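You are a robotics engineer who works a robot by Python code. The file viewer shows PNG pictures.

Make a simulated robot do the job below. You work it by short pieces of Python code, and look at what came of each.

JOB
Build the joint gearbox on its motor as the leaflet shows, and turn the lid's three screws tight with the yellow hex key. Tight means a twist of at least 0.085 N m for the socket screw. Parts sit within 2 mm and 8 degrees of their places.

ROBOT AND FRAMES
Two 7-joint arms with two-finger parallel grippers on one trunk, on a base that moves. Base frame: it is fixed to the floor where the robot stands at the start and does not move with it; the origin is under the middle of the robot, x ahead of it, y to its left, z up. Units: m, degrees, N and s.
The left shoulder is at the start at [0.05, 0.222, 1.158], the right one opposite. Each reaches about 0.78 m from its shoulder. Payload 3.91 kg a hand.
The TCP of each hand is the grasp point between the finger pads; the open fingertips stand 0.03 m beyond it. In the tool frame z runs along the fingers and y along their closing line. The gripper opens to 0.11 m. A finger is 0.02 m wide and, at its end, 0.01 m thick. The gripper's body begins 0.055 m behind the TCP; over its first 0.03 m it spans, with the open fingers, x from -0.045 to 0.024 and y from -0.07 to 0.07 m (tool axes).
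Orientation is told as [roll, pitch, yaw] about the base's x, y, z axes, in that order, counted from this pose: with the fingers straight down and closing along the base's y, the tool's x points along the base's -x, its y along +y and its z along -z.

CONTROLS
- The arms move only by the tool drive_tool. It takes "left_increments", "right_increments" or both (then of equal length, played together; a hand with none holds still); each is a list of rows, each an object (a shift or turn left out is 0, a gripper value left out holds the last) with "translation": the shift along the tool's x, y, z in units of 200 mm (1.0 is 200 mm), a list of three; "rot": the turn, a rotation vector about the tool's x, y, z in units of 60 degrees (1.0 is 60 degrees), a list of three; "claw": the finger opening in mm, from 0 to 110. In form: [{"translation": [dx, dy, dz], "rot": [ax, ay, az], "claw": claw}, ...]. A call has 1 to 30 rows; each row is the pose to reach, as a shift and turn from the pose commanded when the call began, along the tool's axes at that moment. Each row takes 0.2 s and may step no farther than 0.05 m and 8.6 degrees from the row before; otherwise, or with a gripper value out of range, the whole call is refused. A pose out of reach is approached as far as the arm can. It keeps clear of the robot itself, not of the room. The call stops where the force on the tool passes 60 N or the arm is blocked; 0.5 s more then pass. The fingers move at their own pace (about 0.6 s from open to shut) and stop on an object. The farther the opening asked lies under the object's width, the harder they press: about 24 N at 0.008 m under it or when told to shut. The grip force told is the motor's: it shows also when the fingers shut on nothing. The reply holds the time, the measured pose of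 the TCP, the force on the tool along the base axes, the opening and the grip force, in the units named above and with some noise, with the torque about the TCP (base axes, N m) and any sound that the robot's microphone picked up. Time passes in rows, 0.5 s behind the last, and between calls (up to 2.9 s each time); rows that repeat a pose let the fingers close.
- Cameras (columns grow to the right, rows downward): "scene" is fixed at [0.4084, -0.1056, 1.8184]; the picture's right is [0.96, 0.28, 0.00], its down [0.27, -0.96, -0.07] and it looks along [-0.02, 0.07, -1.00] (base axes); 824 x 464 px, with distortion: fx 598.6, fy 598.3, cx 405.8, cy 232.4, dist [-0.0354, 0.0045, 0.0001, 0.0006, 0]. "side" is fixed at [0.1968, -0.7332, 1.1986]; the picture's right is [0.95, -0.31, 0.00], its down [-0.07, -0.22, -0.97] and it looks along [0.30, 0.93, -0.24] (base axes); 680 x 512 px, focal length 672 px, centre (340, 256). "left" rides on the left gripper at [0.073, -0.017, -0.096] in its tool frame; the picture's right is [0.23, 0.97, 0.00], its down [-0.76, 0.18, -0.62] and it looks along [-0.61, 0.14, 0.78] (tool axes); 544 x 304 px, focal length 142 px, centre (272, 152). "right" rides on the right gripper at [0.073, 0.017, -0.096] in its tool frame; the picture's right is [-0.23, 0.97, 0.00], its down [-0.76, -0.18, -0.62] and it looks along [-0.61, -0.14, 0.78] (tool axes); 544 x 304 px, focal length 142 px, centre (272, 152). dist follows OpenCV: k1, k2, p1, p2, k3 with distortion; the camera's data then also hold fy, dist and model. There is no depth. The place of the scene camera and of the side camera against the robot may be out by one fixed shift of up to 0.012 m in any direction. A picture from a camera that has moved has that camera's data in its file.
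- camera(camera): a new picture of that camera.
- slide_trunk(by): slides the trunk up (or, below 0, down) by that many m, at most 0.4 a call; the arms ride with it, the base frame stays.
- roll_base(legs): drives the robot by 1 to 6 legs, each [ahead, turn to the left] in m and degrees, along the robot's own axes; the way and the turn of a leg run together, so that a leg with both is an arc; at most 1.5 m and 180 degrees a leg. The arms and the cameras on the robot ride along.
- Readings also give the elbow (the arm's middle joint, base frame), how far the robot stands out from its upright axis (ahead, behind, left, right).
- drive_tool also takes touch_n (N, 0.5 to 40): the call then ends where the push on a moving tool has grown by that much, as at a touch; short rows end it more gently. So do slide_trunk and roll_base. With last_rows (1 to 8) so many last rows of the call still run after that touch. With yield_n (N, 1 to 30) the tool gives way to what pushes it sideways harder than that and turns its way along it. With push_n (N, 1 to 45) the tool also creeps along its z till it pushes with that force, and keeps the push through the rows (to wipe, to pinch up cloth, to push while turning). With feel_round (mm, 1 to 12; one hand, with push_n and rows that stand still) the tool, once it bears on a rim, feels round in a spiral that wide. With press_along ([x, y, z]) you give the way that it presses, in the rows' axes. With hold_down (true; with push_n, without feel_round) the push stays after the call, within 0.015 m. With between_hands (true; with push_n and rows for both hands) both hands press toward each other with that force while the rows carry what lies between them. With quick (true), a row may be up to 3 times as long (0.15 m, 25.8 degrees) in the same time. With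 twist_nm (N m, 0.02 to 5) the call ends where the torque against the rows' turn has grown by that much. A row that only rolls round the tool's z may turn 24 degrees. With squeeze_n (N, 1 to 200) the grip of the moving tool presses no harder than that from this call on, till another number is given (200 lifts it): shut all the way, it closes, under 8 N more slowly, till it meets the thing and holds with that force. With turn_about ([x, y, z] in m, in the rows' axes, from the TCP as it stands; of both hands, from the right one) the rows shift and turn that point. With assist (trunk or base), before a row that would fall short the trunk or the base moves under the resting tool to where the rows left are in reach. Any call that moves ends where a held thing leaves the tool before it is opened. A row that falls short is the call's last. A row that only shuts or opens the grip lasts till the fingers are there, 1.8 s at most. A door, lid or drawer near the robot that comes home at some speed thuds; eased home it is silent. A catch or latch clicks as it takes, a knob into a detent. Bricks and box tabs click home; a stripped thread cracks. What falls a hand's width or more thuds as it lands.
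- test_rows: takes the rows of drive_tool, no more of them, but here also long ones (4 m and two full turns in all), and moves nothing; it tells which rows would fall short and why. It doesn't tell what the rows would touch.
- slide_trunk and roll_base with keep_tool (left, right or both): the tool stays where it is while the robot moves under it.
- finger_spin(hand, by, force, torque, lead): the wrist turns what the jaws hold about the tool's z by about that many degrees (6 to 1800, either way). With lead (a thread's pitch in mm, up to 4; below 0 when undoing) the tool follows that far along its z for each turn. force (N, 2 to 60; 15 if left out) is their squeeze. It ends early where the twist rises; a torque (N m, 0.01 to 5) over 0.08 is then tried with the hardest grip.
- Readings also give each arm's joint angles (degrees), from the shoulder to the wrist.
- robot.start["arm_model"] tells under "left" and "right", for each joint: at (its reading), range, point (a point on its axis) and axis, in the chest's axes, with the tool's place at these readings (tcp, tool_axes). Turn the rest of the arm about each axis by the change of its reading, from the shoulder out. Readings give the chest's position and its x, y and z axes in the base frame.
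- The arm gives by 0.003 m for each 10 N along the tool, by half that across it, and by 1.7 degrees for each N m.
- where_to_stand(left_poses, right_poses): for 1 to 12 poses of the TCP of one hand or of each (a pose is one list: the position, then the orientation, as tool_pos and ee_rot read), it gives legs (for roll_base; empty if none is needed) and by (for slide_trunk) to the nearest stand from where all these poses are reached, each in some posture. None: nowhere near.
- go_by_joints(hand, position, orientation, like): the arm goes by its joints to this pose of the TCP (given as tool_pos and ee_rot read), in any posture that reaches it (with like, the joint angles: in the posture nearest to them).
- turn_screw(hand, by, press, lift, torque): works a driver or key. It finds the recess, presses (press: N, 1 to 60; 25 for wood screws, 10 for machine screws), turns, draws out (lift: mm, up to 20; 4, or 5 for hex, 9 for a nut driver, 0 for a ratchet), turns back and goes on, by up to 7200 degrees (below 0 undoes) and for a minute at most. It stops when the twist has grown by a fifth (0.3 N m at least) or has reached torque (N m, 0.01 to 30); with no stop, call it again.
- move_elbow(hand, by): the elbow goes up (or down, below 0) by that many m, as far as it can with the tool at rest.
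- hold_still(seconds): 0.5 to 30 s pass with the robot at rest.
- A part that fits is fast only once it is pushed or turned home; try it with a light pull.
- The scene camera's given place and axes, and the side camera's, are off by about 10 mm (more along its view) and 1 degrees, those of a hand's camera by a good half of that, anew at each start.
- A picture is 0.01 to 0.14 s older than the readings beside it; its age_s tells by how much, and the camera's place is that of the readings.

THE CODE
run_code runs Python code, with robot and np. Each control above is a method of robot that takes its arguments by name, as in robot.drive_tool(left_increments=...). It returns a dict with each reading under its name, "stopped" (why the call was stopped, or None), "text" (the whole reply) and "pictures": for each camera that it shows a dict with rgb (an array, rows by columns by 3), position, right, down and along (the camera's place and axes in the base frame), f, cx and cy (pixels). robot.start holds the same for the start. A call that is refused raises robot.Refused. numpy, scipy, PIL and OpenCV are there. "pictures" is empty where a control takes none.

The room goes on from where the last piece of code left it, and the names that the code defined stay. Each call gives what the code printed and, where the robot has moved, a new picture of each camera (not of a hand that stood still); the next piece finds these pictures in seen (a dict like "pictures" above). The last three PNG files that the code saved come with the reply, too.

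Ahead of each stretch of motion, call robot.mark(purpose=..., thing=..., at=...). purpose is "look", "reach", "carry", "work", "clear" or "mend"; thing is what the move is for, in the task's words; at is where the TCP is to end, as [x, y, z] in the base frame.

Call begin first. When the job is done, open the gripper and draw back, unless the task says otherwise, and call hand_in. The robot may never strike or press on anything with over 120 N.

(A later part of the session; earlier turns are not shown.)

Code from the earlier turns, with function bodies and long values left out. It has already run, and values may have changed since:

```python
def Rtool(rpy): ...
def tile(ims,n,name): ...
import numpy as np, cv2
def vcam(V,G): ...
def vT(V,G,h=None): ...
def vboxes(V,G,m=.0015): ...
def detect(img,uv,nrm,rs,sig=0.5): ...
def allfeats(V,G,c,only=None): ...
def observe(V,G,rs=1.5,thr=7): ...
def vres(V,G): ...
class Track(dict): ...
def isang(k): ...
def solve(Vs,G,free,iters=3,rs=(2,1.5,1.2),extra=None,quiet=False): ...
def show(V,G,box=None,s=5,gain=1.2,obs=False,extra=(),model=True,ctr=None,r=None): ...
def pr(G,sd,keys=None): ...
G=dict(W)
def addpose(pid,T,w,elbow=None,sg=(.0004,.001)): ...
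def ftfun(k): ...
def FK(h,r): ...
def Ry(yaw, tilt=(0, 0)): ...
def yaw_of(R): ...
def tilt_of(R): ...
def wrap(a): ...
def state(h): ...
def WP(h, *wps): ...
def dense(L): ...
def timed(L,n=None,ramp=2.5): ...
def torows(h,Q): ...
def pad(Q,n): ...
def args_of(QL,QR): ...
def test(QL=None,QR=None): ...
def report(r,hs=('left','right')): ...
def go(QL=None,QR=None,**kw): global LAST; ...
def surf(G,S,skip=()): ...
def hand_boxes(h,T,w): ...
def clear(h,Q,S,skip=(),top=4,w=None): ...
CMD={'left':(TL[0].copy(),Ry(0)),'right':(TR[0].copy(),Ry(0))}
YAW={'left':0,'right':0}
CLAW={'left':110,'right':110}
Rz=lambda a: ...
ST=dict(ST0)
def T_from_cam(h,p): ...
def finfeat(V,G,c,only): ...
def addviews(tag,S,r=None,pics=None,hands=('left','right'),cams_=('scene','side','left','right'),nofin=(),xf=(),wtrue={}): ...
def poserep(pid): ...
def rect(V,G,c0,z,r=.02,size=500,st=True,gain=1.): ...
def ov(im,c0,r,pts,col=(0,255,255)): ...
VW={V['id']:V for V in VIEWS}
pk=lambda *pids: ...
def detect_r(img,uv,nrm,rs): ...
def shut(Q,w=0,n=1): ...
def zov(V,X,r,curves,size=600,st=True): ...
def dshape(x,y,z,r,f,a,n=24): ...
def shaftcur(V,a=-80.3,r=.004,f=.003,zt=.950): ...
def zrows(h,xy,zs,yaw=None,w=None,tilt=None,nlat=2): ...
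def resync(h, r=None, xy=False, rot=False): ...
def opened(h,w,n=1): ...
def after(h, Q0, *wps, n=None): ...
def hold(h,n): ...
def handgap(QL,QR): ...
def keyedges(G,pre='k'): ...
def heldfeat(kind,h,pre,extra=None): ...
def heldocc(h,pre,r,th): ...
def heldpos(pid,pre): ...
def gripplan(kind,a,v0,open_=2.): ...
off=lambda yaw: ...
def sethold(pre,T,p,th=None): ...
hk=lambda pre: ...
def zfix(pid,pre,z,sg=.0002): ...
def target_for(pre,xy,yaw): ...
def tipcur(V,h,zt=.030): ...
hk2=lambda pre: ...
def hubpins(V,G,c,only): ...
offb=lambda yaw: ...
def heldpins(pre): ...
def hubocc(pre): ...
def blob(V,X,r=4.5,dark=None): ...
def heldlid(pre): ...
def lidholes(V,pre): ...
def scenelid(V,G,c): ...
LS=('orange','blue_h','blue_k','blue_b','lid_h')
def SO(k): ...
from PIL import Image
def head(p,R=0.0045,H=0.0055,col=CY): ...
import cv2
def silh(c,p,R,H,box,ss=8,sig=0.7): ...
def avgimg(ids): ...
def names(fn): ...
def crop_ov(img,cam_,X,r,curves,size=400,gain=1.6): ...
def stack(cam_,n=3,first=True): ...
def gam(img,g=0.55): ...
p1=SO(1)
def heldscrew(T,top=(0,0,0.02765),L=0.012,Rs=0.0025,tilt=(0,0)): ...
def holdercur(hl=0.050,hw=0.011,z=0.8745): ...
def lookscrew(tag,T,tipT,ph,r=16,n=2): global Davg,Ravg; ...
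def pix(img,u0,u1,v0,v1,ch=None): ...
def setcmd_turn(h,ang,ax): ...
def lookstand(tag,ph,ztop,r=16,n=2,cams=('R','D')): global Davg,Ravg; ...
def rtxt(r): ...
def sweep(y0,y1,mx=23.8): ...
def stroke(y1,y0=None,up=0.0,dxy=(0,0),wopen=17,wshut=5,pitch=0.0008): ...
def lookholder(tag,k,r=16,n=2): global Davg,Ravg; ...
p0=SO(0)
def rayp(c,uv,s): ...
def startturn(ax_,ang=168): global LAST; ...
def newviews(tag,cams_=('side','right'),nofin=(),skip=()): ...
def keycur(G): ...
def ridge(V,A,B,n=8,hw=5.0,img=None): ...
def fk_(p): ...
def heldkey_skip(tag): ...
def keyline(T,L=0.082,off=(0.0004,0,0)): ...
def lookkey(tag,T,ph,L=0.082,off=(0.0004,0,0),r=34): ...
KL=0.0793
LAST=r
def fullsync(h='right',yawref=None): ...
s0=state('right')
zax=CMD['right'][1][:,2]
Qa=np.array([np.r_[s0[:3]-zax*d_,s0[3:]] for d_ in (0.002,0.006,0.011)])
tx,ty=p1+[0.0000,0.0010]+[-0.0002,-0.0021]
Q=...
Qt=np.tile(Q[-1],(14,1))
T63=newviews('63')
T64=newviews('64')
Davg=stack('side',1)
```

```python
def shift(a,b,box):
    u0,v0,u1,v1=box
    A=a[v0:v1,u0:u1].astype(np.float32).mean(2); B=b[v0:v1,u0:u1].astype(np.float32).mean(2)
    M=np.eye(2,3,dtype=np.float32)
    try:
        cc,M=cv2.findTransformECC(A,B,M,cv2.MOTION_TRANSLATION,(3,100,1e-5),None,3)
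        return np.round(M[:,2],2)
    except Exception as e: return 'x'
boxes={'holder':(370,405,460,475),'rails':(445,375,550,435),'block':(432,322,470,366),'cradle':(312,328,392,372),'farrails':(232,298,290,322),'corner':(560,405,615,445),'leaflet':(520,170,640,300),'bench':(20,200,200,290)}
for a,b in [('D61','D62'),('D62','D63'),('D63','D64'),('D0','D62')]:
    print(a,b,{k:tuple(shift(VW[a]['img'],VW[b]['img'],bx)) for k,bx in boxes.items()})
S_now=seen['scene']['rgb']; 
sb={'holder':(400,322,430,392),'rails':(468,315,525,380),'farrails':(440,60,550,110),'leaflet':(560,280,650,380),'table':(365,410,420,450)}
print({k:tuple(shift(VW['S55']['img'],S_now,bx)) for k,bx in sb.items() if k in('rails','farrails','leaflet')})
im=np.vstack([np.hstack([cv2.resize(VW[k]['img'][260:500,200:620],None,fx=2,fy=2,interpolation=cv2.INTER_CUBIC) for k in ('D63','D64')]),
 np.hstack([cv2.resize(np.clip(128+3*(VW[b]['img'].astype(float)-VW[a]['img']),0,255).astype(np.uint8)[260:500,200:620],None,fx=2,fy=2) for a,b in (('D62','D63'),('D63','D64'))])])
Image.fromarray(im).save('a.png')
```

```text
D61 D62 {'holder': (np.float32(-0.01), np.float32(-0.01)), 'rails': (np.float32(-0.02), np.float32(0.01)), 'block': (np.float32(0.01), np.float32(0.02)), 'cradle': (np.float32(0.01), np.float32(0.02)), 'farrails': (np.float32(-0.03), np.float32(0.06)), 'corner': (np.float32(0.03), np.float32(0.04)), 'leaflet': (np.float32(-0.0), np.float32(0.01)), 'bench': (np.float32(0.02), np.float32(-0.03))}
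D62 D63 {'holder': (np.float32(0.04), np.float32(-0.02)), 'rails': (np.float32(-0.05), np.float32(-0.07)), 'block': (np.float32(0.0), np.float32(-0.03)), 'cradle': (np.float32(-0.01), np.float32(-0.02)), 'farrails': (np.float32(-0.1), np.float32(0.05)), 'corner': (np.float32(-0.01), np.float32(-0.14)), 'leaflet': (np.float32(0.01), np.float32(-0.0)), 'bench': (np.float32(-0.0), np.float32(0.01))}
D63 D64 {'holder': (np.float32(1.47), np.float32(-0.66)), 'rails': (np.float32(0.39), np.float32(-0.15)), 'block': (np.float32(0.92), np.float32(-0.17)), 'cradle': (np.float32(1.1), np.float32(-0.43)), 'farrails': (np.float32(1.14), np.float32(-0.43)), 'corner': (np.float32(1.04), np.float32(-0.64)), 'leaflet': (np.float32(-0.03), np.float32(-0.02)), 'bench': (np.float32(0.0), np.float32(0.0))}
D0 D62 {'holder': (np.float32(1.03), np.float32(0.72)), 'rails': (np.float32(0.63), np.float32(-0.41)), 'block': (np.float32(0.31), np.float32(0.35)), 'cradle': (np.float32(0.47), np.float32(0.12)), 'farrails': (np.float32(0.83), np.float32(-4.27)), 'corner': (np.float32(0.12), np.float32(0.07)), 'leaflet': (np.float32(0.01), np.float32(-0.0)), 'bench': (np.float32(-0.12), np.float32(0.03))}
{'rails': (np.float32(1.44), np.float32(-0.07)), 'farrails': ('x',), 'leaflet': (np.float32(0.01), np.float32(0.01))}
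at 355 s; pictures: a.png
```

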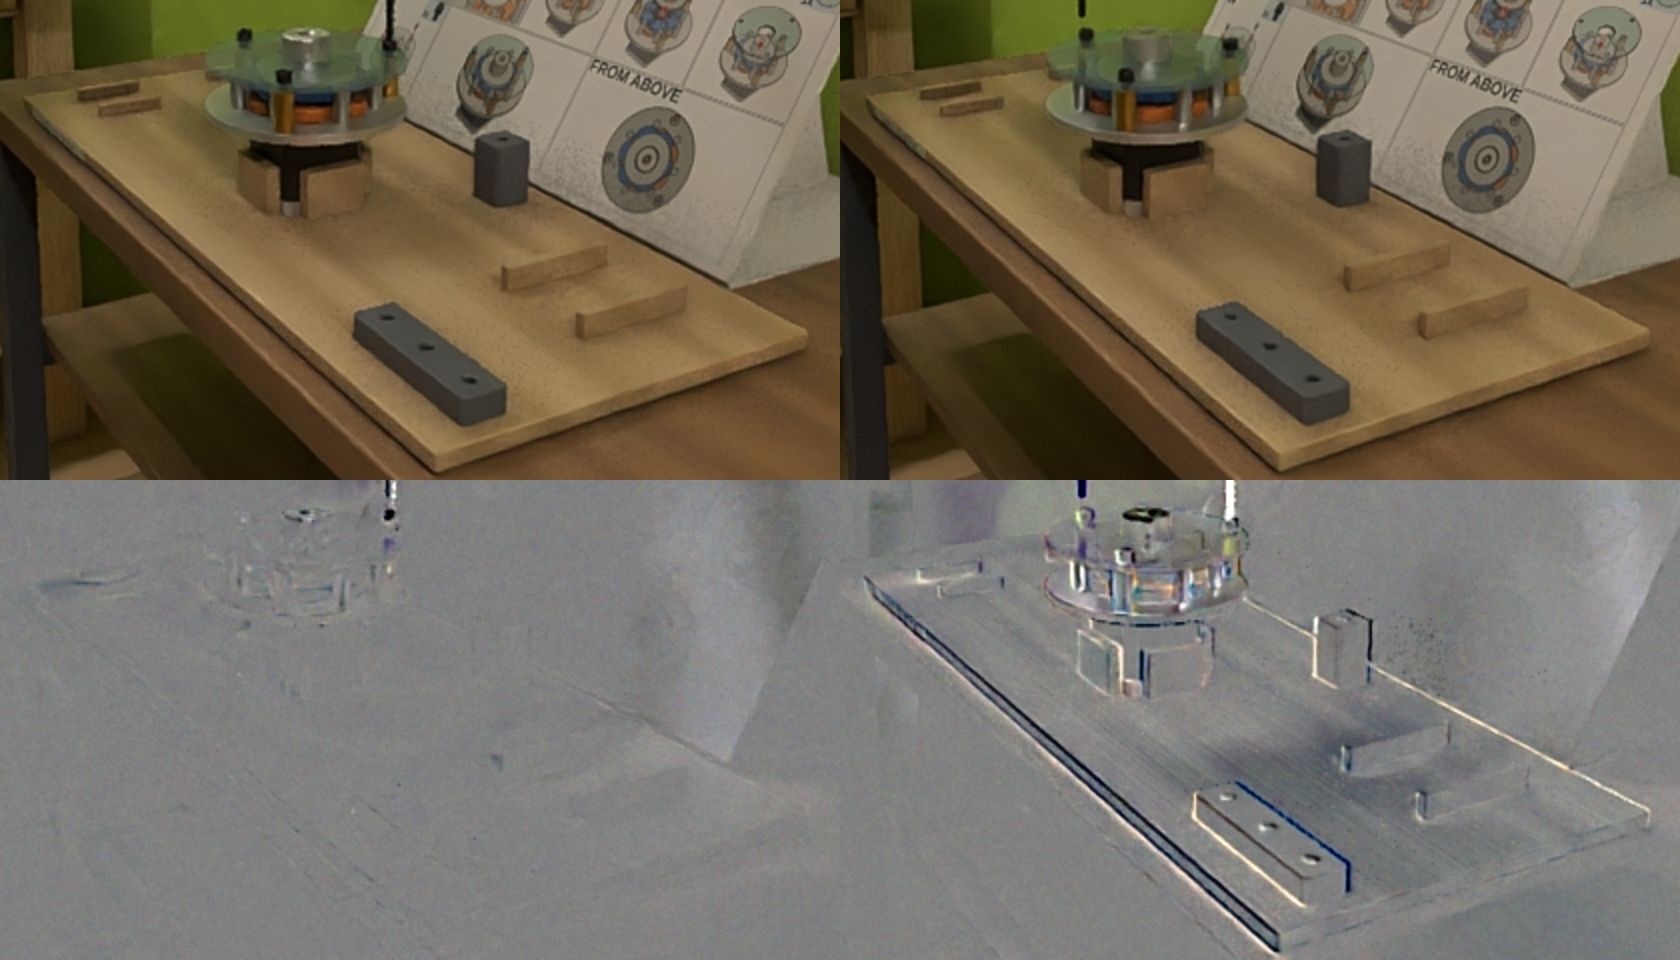

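```python
Gold=dict(G)
addviews('65',ST,hands=('right',),cams_=('scene','side','right'))
vs=[]
for k in ['R65','D65','S65']:
    VW[k]['skip']=tuple(LS)+('soh','so0_t','so1_t','so2_t','blue')+(('pin',) if k[0]=='R' else ()); vs.append(VW[k])
for a_ in ['b','g','lid1','hub1','blue1','orange1']:
    G[a_+'x']+=0.002; G[a_+'y']+=0.0003
fr=['bx','by','bth','gx','gy','lid1x','lid1y','lid1z','hub1x','hub1y','hub1z']
solve(vs,G,pk('r65')+fr,5,rs=(3,2,1.5))
for k in fr: print(k,round(Gold[k]*(1 if 'th' in k else 1000),2),round(G[k]*(1 if 'th' in k else 1000),2))
T65=poserep('r65')
tile([show(VW['D65'],G,s=6,box=(290,262,420,372),obs=True),show(VW['S65'],G,s=6,box=(420,170,550,280),obs=True)],2,'a.png')
```

```text
it 0 [('R65', 374, 0.5), ('D65', 807, 0.45), ('S65', 204, 0.22)]
it 1 [('R65', 353, 0.45), ('D65', 781, 0.38), ('S65', 198, 0.21)]
it 2 [('R65', 339, 0.41), ('D65', 766, 0.36), ('S65', 195, 0.21)]
it 3 [('R65', 338, 0.38), ('D65', 766, 0.36), ('S65', 195, 0.21)]
it 4 [('R65', 342, 0.39), ('D65', 767, 0.37), ('S65', 196, 0.21)]
bx 489.74 491.57
by 17.09 17.5
bth 9.95 9.98
gx 470.43 472.0
gy 13.77 14.83
lid1x 471.15 472.39
lid1y 14.47 15.54
lid1z 952.22 952.08
hub1x 471.01 471.71
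hub1y 14.17 15.06
hub1z 967.0 967.05
r65 vis [ 445.8   63.9 1046.9] yaw -79.78 tilt [ 0.15 -0.01] |read [-1.3 -2.8  1.7] [-0.04 -0.07  0.08] |cam [ 0.7 -2.7 -0. ] [-0.01 -0.1   0.02] |fk [ 0.6 -1.8 -0.7] [-0.   -0.01  0.11] |cmd [-0.3 -2.3 -0.9] [-0.15  0.02 -0.22]
at 355 s; pictures: a.png
```

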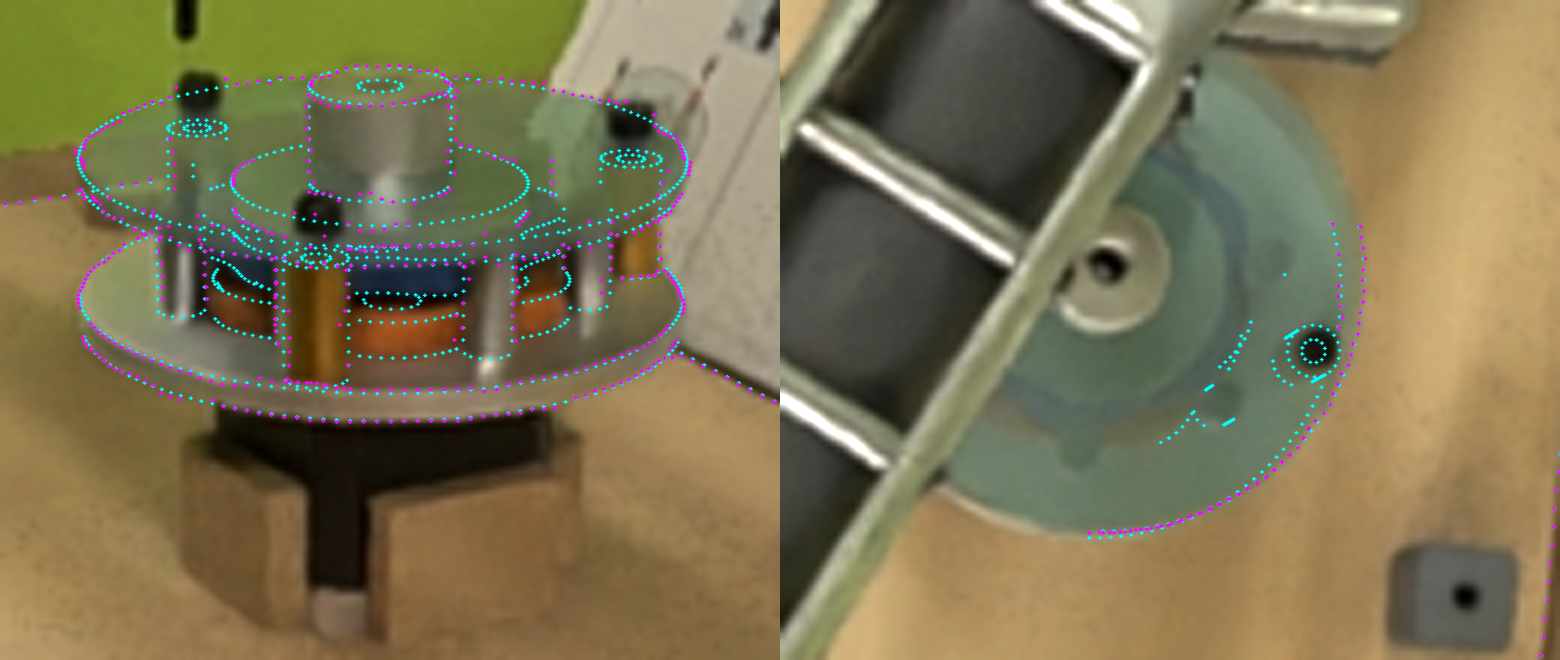

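```python
DB=np.array([G['bx']-Gold['bx'],G['by']-Gold['by']]); print(DB*1000)
G['kx']+=DB[0];G['ky']+=DB[1];G['kbx']+=DB[0];G['kby']+=DB[1]
p0,p1,p2=[SO(k) for k in range(3)]; print(np.round(np.array([p0,p1,p2])*1000,2))
tg=CMD['right'][0]+[0.0023,-0.0003,-0.0035]
Q=zrows('right',tg[:2],[tg[2]+0.002,tg[2]+0.0007,tg[2]])
r=go(None,Q,touch_n=5)
```

```text
[1.82355195 0.40921003]
[[526.82  11.84]
 [447.18  63.8 ]
 [442.   -31.15]]
t 355.5 stopped: None
right pos [0.4482 0.0609 1.0427] rpy [0.1, 0.1, -79.8] F [-0.5, -0.4, -0.3] M [0.01, -0.02, -0.03] w 0.0153 g 23.9 | meas-cmd [ 0.5 -0.4  0.2] [ 0.12 -0.08  0.2 ] fk-cmd [ 0.8 -0.4  0.2] q [96.0, 1.2, -86.7, 74.2, -85.2, 94.8, -26.9]
  > right joints allow a turn about the tool's z of: [200.0, -140.0]
at 356 s; pictures: scene, right, side
```

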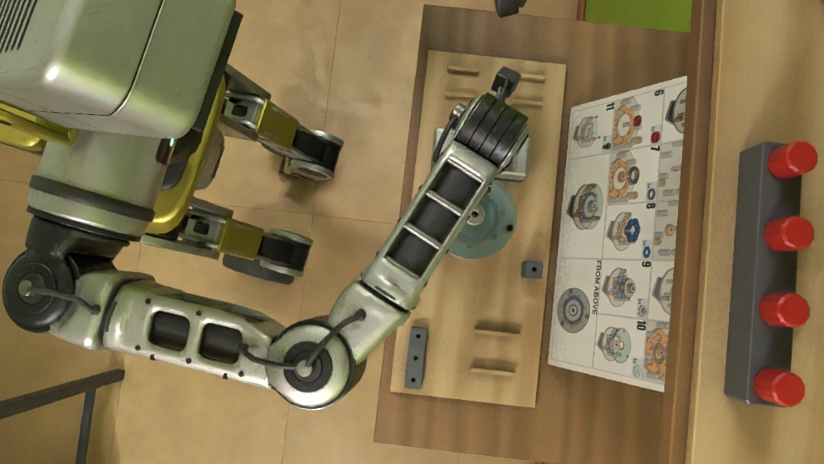

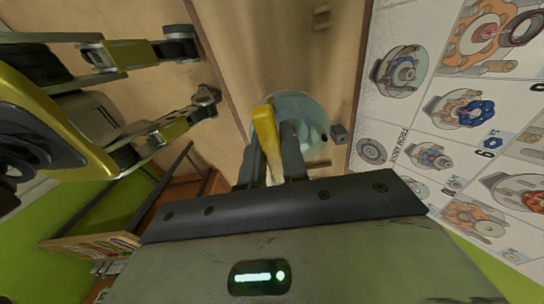

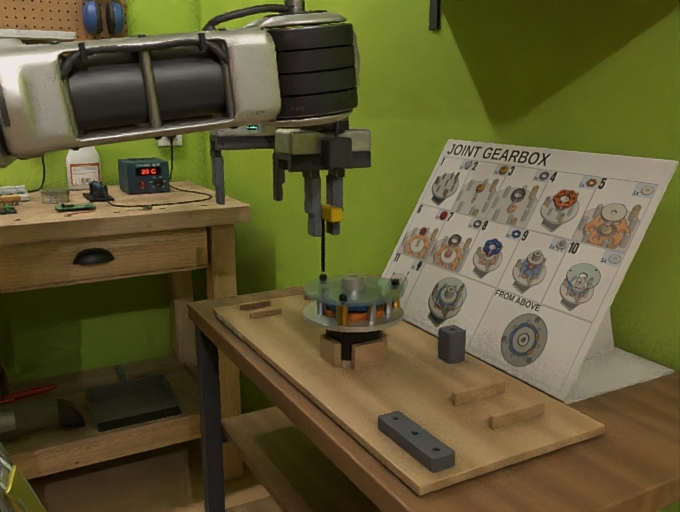

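```python
T66=newviews('66')
Davg=stack('side',1)
lookkey('66',T66,p1,L=KL)
pix(Davg,314,329,265,284,1)
```

```text
r66 vis [ 448.7   62.6 1042.5] yaw -79.69 tilt [0.2  0.12] |read [-0.5 -1.7  0.2] [-0.08 -0.2  -0.11] |cam [ 0.7 -1.8  1. ] [-0.07 -0.3  -0.35] |fk [-0.2 -1.7  0.2] [-0.11 -0.19 -0.04] |cmd [-1.  -1.3 -0. ] [-0.2  -0.12 -0.31]
1.0048 du -0.55 w 3.5 | 1.0005 du -0.7 w 3.6 | 0.9962 du -0.75 w 3.7 | 0.992 du -0.75 w 3.7 | 0.9877 du -0.7 w 3.6 | 0.9834 du -0.65 w 3.5 | 0.9791 du -0.8 w 3.6 | 0.9748 du -0.7 w 3.6 | 0.9705 du -0.75 w 3.5 | 0.9662 du -0.6 w 3.0 | 
tip [448.5   63.3  963.24] tip-screw [ 1.32 -0.51  4.74] px [323.35 270.83] screw px [322.29 274.35]
    314 315 316 317 318 319 320 321 322 323 324 325 326 327 328
265 117 118 117 118 119 122 125  57  11   5  40 104 119 116 117
266 117 116 116 117 119 123 129  70  18   5  45 114 122 117 117
267 118 115 117 118 119 121 126  76  23   3  45 117 118 114 117
268 117 116 117 118 118 121 125  81  24   2  47 117 118 116 116
269 117 118 118 117 119 119 121  81  26   2  47 117 118 115 118
270 118 119 119 119 119 119 117  82  30   9  52 111 114 115 118
271 119 119 118 119 119 118 117 100  62  49  83 110 113 116 117
272 119 118 119 119 120 120 116 113 102 104 113 115 116 118 119
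273 119 118 117 120 122 126 116 103  98 115 114 111 121 122 121
274 118 118 118 120 121 116  79  50  44  57  59  69 104 122 119
275 119 118 118 120 120  93  48  30  28  33  29  31  69 109 114
276 119 117 117 119 118  74  30  25  25  25  22  19  55  98 113
277 116 116 115 115 111  62  22  21  22  23  22  16  46  96 112
278 115 116 117 115 110  72  28  19  20  22  21  19  51  98 109
279 110 111 113 108 109  83  39  24  22  23  25  33  67 104 106
280 111 113 112 111 112  98  60  43  36  37  42  55  83 104 106
281 111 111 111 113 112 102  73  55  49  51  56  68  85 100 103
282 112 112 112 113 109  94  76  62  54  54  59  70  81  93  98
283 112 110 108 106 101  89  80  68  60  60  65  73  78  92  98
at 356 s; pictures: a.png
```

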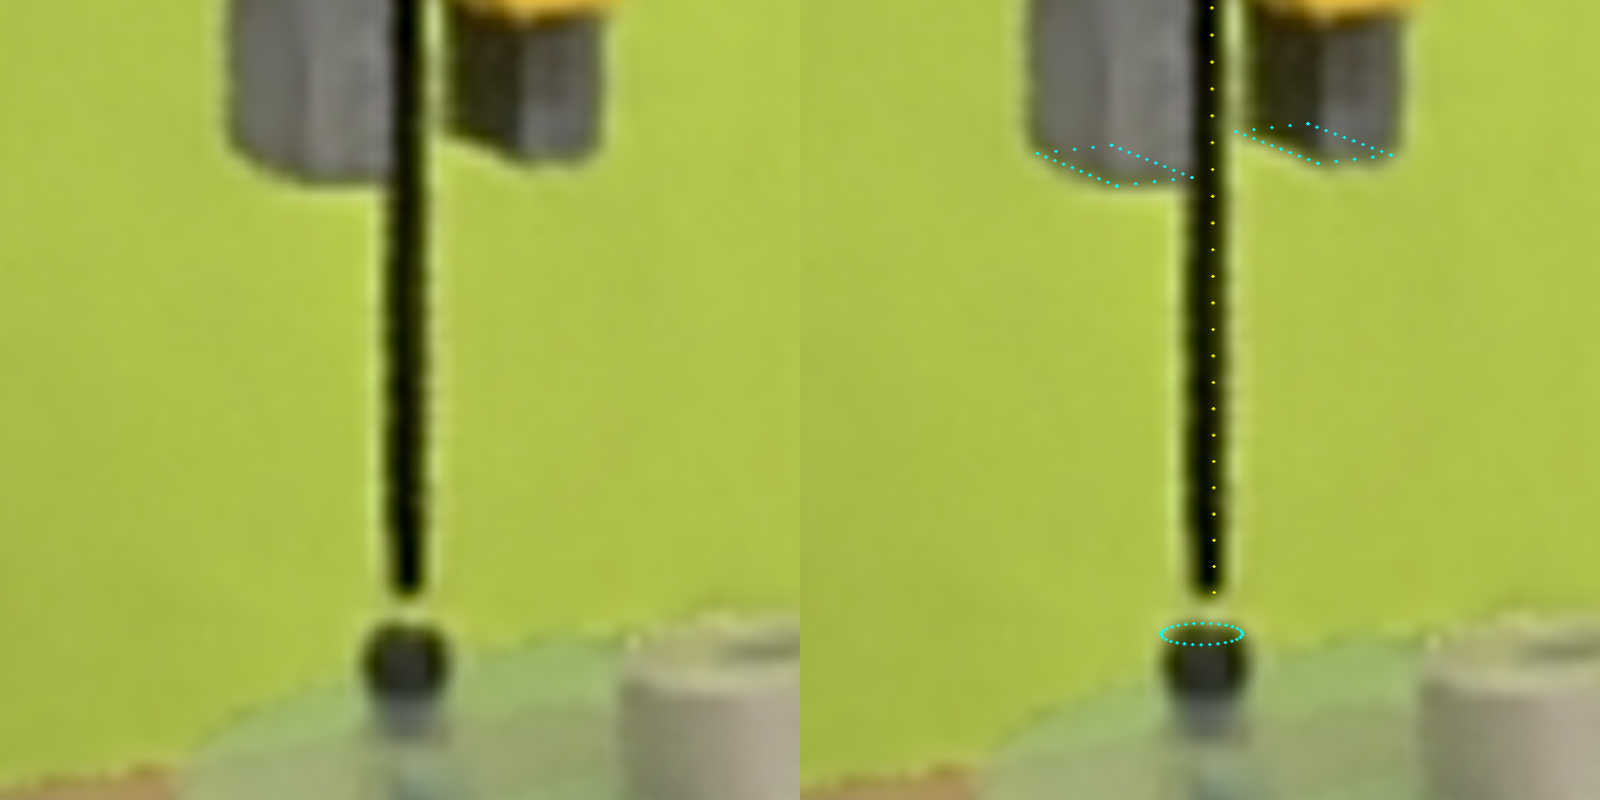

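```python
robot.mark(purpose='mend',thing='far lid screw, with the yellow hex key',at=[float(p1[0]),float(p1[1]),1.035])
r=robot.turn_screw(hand='right',by=-75,press=10,lift=5,torque=0.3)
LAST=r; rtxt(r)
```

```text
time_s: 387.6
right_tool_pos: [0.4481, 0.0623, 1.0426]
right_ee_rot: [0.5, -0.4, 33.4]
right_force: [-0.3, 0.2, -1.2]
right_torque: [0.01, 0.01, -0.01]
right_width: 0.0153
right_grasp_force: 23.7
right_joint angles: [94.6, 1.2, -85.3, 74.2, -86.6, 95.2, -140.0]
trunk travel left (down, up): [-0.417, 0.066]
turned: -61.0
at 388 s; pictures: scene, right, side
```

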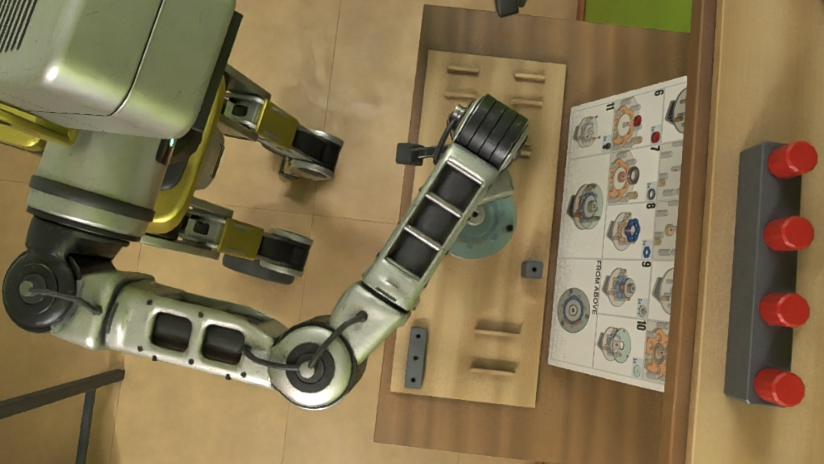

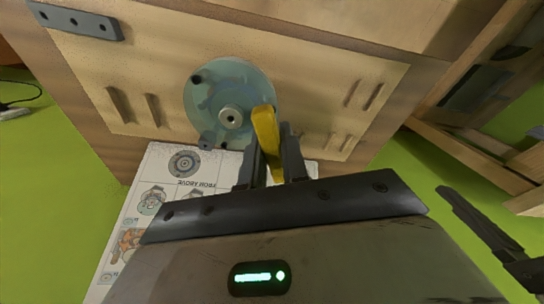

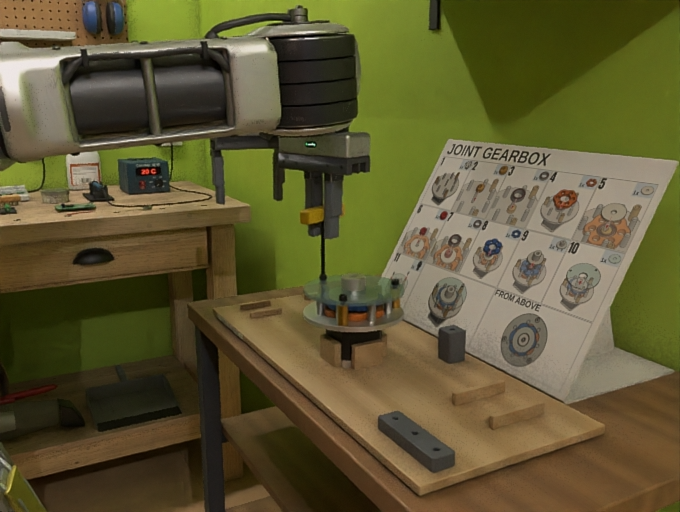

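```python
fullsync(yawref=30); CLAW['right']=0.0
T67=newviews('67')
Davg=stack('side',1)
lookkey('67',T67,p1,L=KL)
pix(Davg,314,329,265,284,1)
print({k:tuple(shift(VW['D66']['img'],VW['D67']['img'],bx)) for k,bx in boxes.items() if k in ('holder','cradle','block')})
```

```text
sync [ 0.4481  0.0623  1.0426 33.4017  0.6376 -0.0587  0.    ]
r67 vis [ 448.    62.8 1040. ] yaw 33.38 tilt [0.69 0.27] |read [ 0.1 -0.5  2.6] [-0.05 -0.33  0.02] |cam [ 1. -1.  1.] [ 0.1  -0.11 -0.1 ] |fk [ 0.7 -0.3  0.1] [ 0.01 -0.2  -0.01] |cmd [ 0.1 -0.5  2.6] [-0.05 -0.33  0.02]
1.0022 du 0.0 w 3.6 | 0.998 du -0.05 w 3.7 | 0.9937 du 0.0 w 3.6 | 0.9894 du -0.05 w 3.7 | 0.9851 du 0.0 w 3.8 | 0.9808 du 0.05 w 3.7 | 0.9765 du 0.1 w 3.6 | 0.9722 du 0.1 w 3.6 | 0.9679 du 0.1 w 3.6 | 0.9636 du 0.05 w 3.5 | 
tip [447.25  63.48 960.66] tip-screw [ 0.07 -0.32  2.16] px [322.4 272.8] screw px [322.29 274.35]
    314 315 316 317 318 319 320 321 322 323 324 325 326 327 328
265 118 117 118 116 119 123 120  47  10  13  43 108 119 119 119
266 117 117 117 117 120 123 112  45  12  13  47 115 121 118 119
267 116 117 117 119 121 127 119  53  16  13  48 116 120 118 118
268 117 117 118 118 121 124 115  51  13  12  49 115 119 116 117
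269 118 118 118 119 120 123 116  54  13  12  51 111 117 116 117
270 120 119 120 120 120 124 120  57  15  17  55 113 117 115 117
271 119 120 120 120 120 122 116  52  12  13  49 104 115 115 116
272 120 120 120 121 121 122 115  51  12  13  41  94 116 117 117
273 119 118 118 120 122 124 105  47  16  17  39  94 123 121 117
274 119 118 118 119 122 116  79  34  21  28  36  68 111 123 119
275 119 118 118 120 122  99  53  27  24  29  31  37  79 112 115
276 119 117 118 119 120  79  35  24  23  25  23  24  60 100 113
277 118 117 115 115 113  64  25  22  22  23  23  18  49  97 111
278 117 115 117 113 111  75  31  21  22  22  22  22  57 100 107
279 113 113 116 113 111  87  43  26  22  24  25  37  76 107 107
280 112 115 116 116 115 100  65  44  37  36  41  56  87 107 108
281 112 115 115 116 116 105  77  59  51  52  56  66  85  99 103
282 113 115 115 116 111  93  75  62  55  55  59  68  79  94  99
283 111 111 110 109 103  88  74  65  59  57  61  69  77  92  98
{'holder': (np.float32(0.08), np.float32(0.06)), 'block': (np.float32(-0.01), np.float32(0.02)), 'cradle': (np.float32(0.05), np.float32(-0.02))}
at 388 s; pictures: a.png
```

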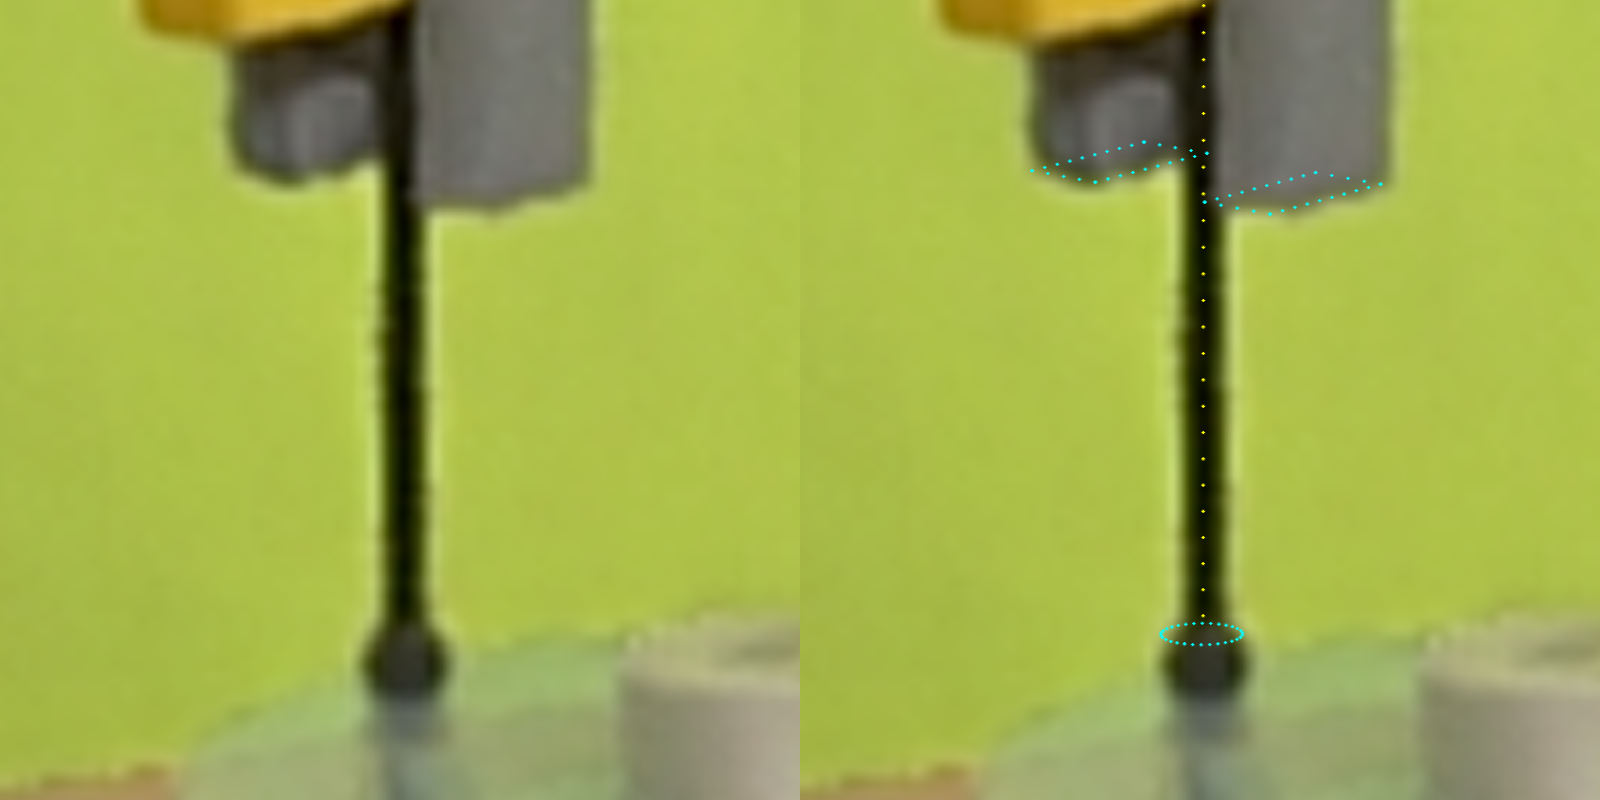

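```python
print('handle shift in hand camera',shift(VW['R66']['img'],VW['R67']['img'],(254,108,276,135)))
robot.mark(purpose='work',thing='far lid screw, with the yellow hex key',at=[float(p1[0]),float(p1[1]),1.035])
rows=[dict(translation=[0,0,d_/200]) for d_ in [1,2,3,4,5,6,7,8,9]]
r=robot.drive_tool(right_increments=rows,touch_n=5)
LAST=r; rtxt(r)
```

```text
handle shift in hand camera [5.82 0.19]
time_s: 389.6
right_tool_pos: [0.448, 0.0618, 1.0362]
right_ee_rot: [0.6, -1.0, 33.5]
right_force: [1.2, 0.9, -1.2]
right_torque: [0.06, -0.1, -0.01]
right_width: 0.0153
right_grasp_force: 24.1
right_joint angles: [94.3, 1.8, -85.5, 75.5, -87.2, 94.4, -139.3]
right joints allow a turn about the tool's z of: [310.0, -30.0]
trunk travel left (down, up): [-0.417, 0.066]
stopped in row 8 (right hand): the force on the tool changed by as much as was asked; the commanded pose now lies on the row's line, as far along as the tool got
at 390 s; pictures: scene, right, side
```

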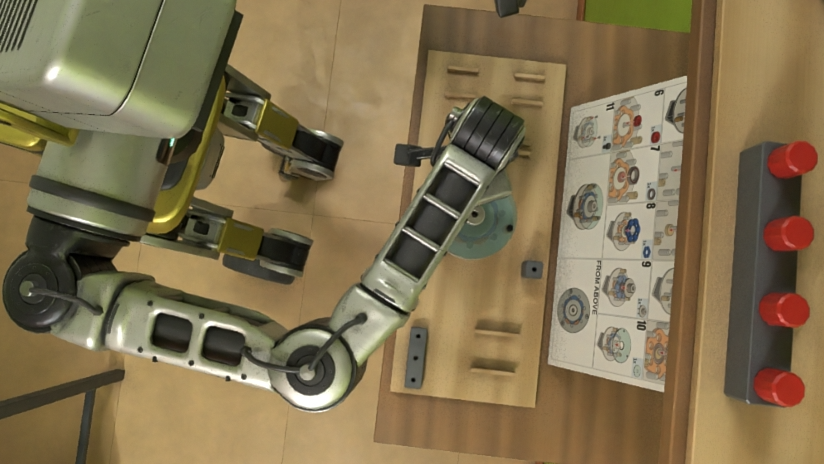

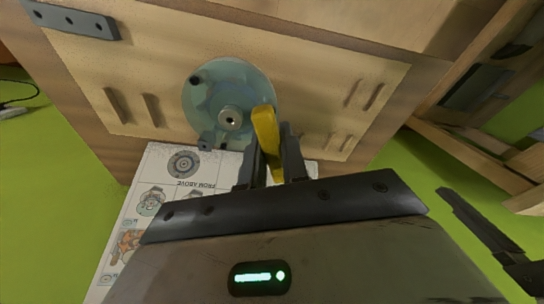

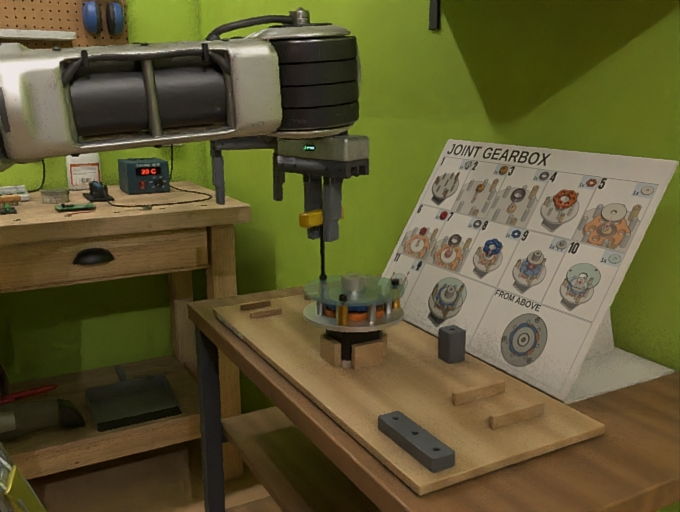

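```python
fullsync(yawref=30); CLAW['right']=0.0
T68=newviews('68')
Davg=stack('side',1)
lookkey('68',T68,p1,L=KL)
ims=[cv2.resize(gam(VW[k]['img'][92:200,235:310].astype(float),0.8).astype(np.uint8),None,fx=6,fy=6,interpolation=cv2.INTER_CUBIC) for k in ('R61','R66','R68')]
Image.fromarray(np.hstack(ims)).save('b.png')
def yel(img):
    f_=img.astype(float); m=(f_[...,2]<0.45*f_[...,0])&(f_[...,0]>70); m[:95]=0;m[190:]=0;m[:,:245]=0;m[:,295:]=0
    ys,xs=np.nonzero(m); return ys.min(),np.round(xs[ys<125].mean(),2),np.round(ys[ys<125].mean(),2)
for k in ('R61','R62','R63','R66','R67','R68'): print(k,yel(VW[k]['img']))
```

```text
sync [ 0.448   0.0618  1.0362 33.5052  1.0522 -0.5026  0.    ]
r68 vis [ 446.8   62.3 1036.5] yaw 33.43 tilt [ 1.04 -0.28] |read [ 1.2 -0.5 -0.3] [ 0.01 -0.22  0.08] |cam [1.5 0.  0.5] [-0.04 -0.33 -0.12] |fk [ 1.3 -0.4  0.3] [ 0.01 -0.22 -0.14] |cmd [ 1.2 -0.5 -0.3] [ 0.01 -0.22  0.08]
0.9988 du -0.1 w 4.2 | 0.9945 du 0.05 w 4.3 | 0.9902 du -0.2 w 4.2 | 0.9859 du 0.0 w 4.0 | 0.9816 du 0.3 w 3.6 | 0.9773 du 0.3 w 3.4 | 0.973 du 0.3 w 3.4 | 0.9687 du 0.25 w 3.7 | 0.9644 du 0.25 w 3.5 | 0.9601 du 0.45 w 4.1 | 
tip [446.85  63.55 957.18] tip-screw [-0.33 -0.26 -1.32] px [322.11 275.41] screw px [322.29 274.35]
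R61 (np.int64(104), np.float64(263.15), np.float64(115.01))
R62 (np.int64(104), np.float64(263.24), np.float64(114.97))
R63 (np.int64(99), np.float64(263.88), np.float64(114.11))
R66 (np.int64(97), np.float64(262.88), np.float64(114.19))
R67 (np.int64(104), np.float64(263.16), np.float64(115.15))
R68 (np.int64(104), np.float64(263.05), np.float64(115.17))
at 390 s; pictures: a.png, b.png
```

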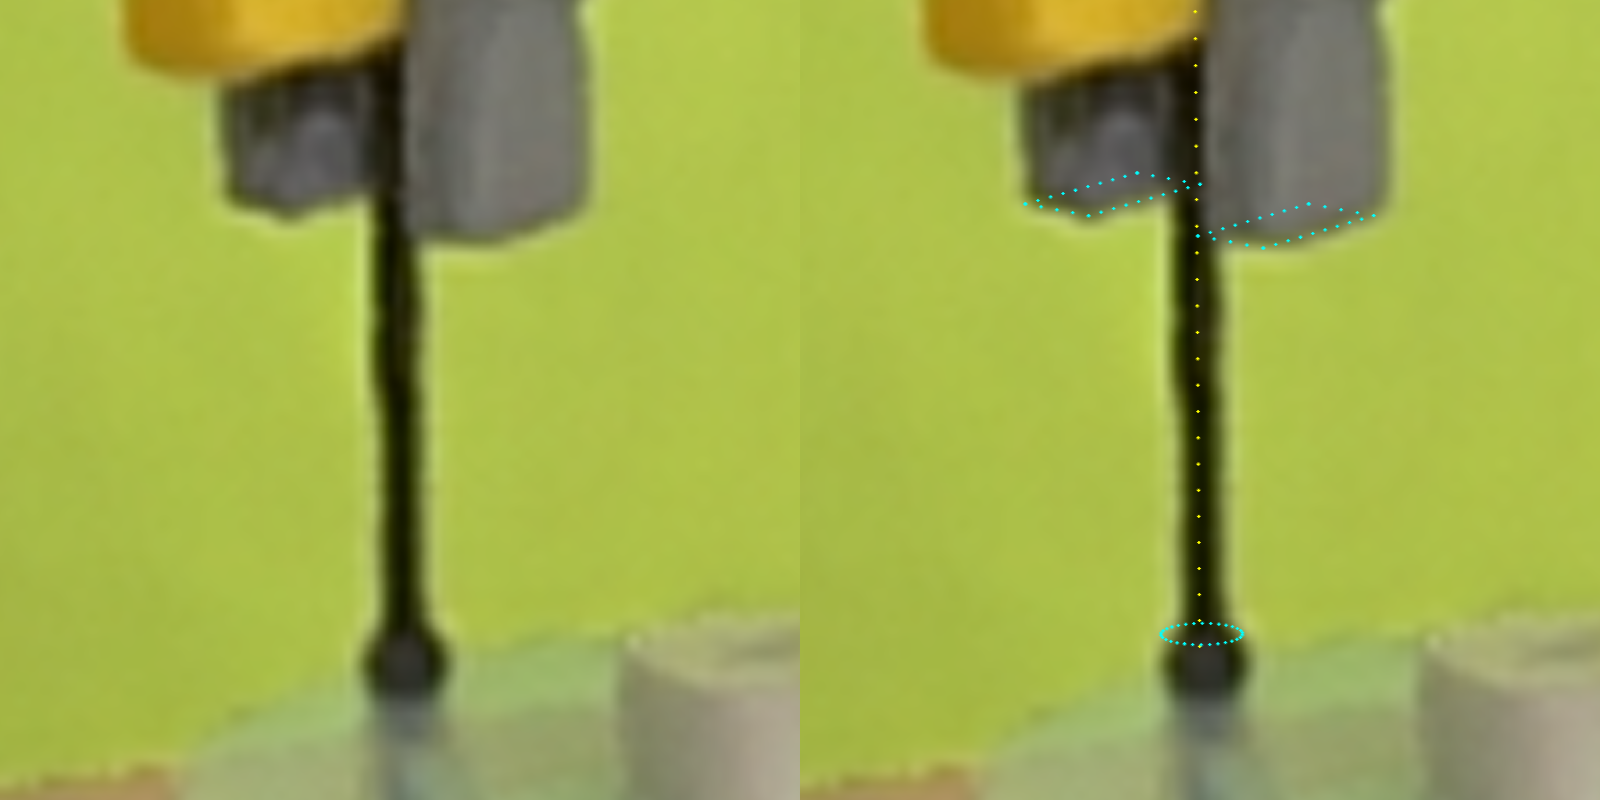

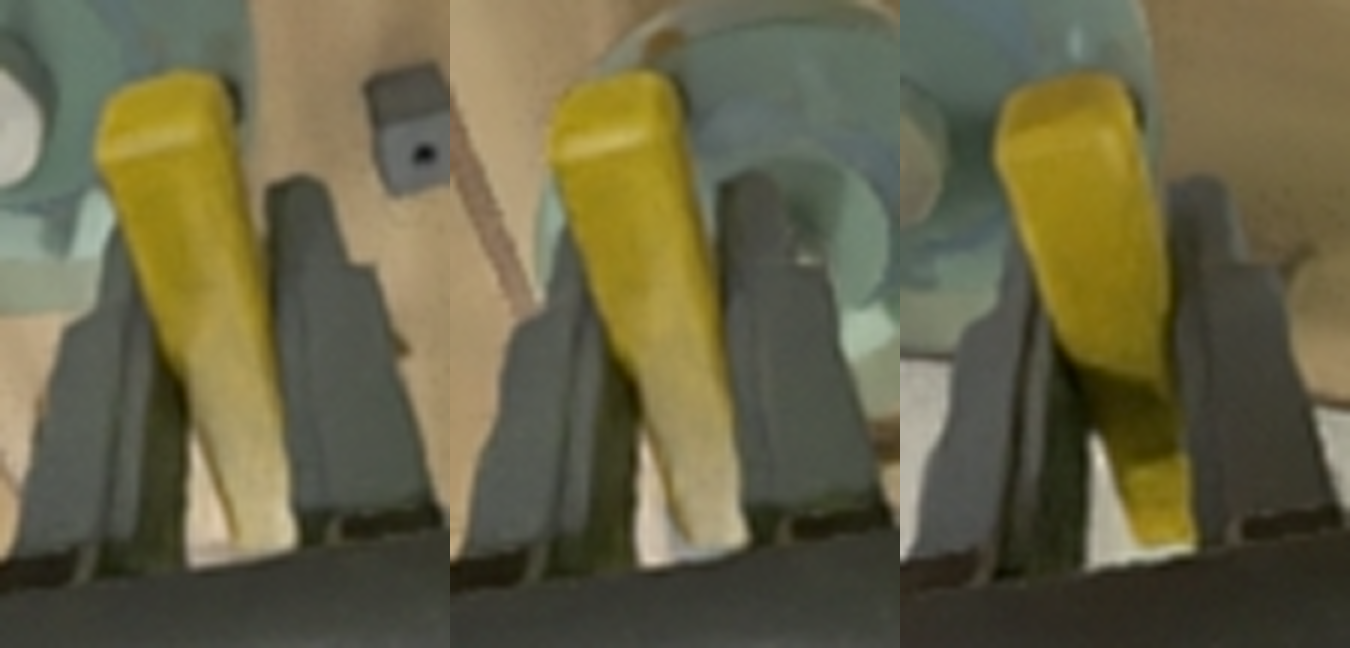

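```python
angs=np.cumsum([1,3,6,7,7,6,5,4,3]+[2.4]*21); print(angs[-1])
rows=[dict(rot=[0,0,float(a_/60)]) for a_ in angs]
r=robot.drive_tool(right_increments=rows,push_n=6,twist_nm=0.15)
LAST=r; rtxt(r)
```

```text
92.40000000000005
time_s: 396.0
right_tool_pos: [0.4464, 0.06, 1.0344]
right_ee_rot: [0.5, 0.4, -59.0]
right_force: [0.6, -1.1, 5.0]
right_torque: [-0.13, 0.0, 0.03]
right_width: 0.0153
right_grasp_force: 25.0
right_joint angles: [95.0, 1.7, -87.1, 75.2, -86.0, 93.6, -47.2]
right joints allow a turn about the tool's z of: [220.0, -120.0]
trunk travel left (down, up): [-0.417, 0.066]
at 396 s; pictures: scene, right, side
```

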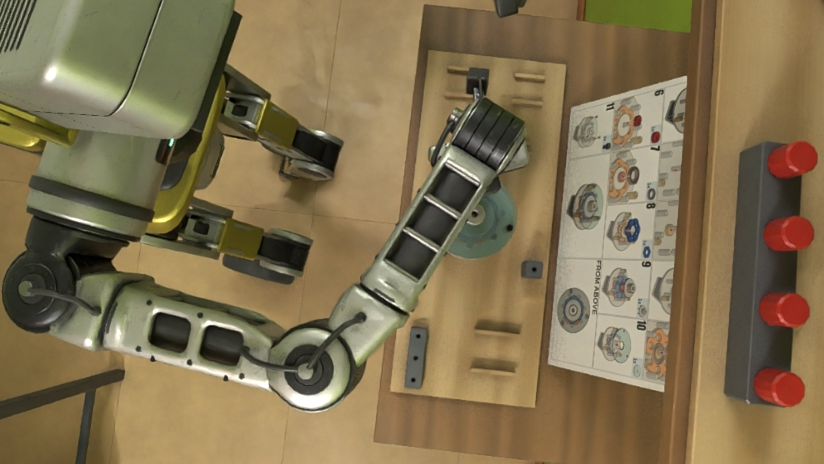

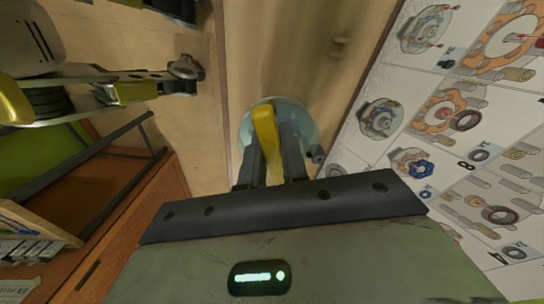

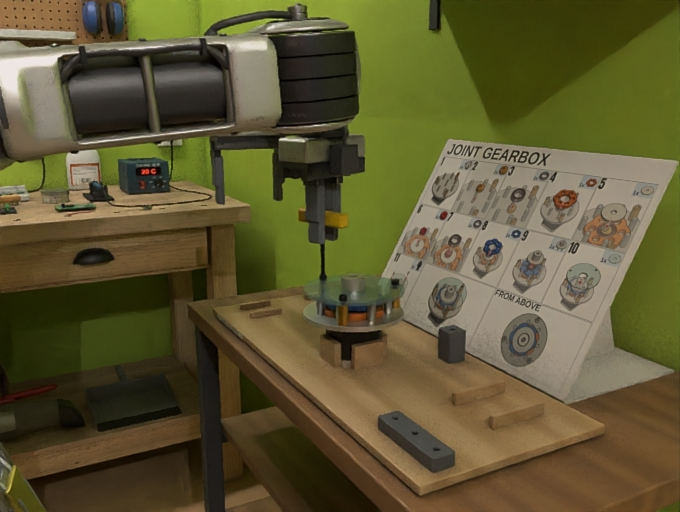

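```python
angs=np.cumsum([1.2]+[2.6]*29); print(angs[-1])
rows=[dict(rot=[0,0,float(a_/60)]) for a_ in angs]
r=robot.drive_tool(right_increments=rows,push_n=6,twist_nm=0.14)
LAST=r; rtxt(r)
```

```text
76.6
time_s: 402.5
right_tool_pos: [0.4459, 0.0599, 1.0344]
right_ee_rot: [0.1, 0.7, -98.1]
right_force: [0.3, 0.3, 0.4]
right_torque: [-0.05, -0.04, 0.07]
right_width: 0.0153
right_grasp_force: 24.2
right_joint angles: [95.6, 1.9, -87.8, 75.4, -85.2, 93.0, -8.2]
right joints allow a turn about the tool's z of: [180.0, -160.0]
trunk travel left (down, up): [-0.417, 0.066]
stopped in row 16 (right hand): the torque grew by the amount asked; the commanded pose is now the measured one
at 402 s; pictures: scene, right, side
```

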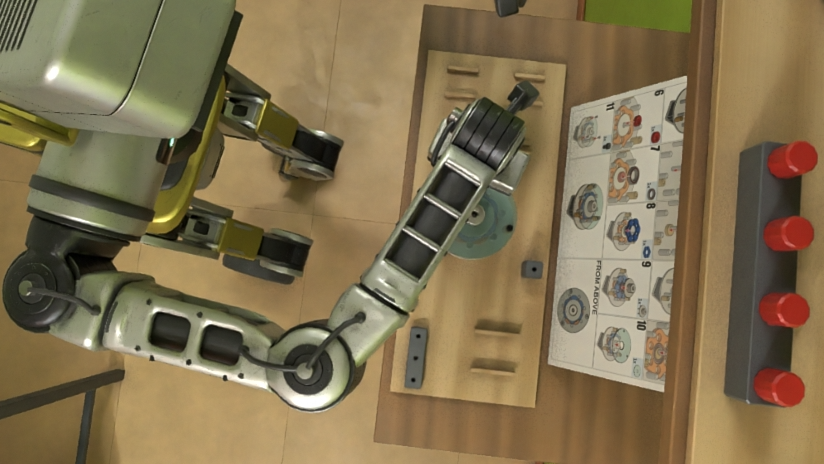

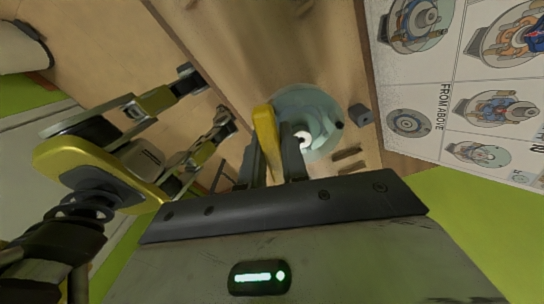

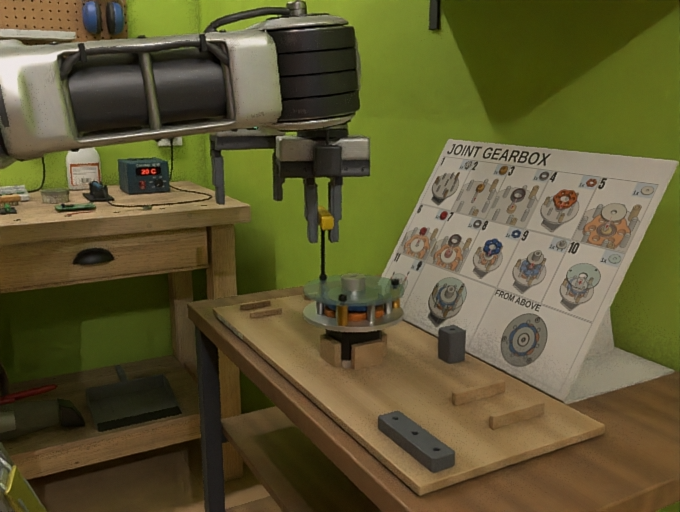

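```python
rows=[dict(rot=[0,0,a_/60]) for a_ in (0.6,1.2,1.2,1.2)]
r=robot.drive_tool(right_increments=rows)
LAST=r; rtxt(r)
```

```text
time_s: 403.5
right_tool_pos: [0.4459, 0.0608, 1.0337]
right_ee_rot: [0.1, 0.6, -99.3]
right_force: [1.0, 0.0, 2.4]
right_mean force: [0.71, -0.77, 2.17]
right_torque: [-0.16, -0.06, 0.01]
right_width: 0.0153
right_grasp_force: 23.5
right_joint angles: [95.6, 1.8, -87.9, 75.3, -85.2, 93.0, -6.9]
right joints allow a turn about the tool's z of: [180.0, -160.0]
trunk travel left (down, up): [-0.417, 0.066]
at 404 s; pictures: scene, side
```

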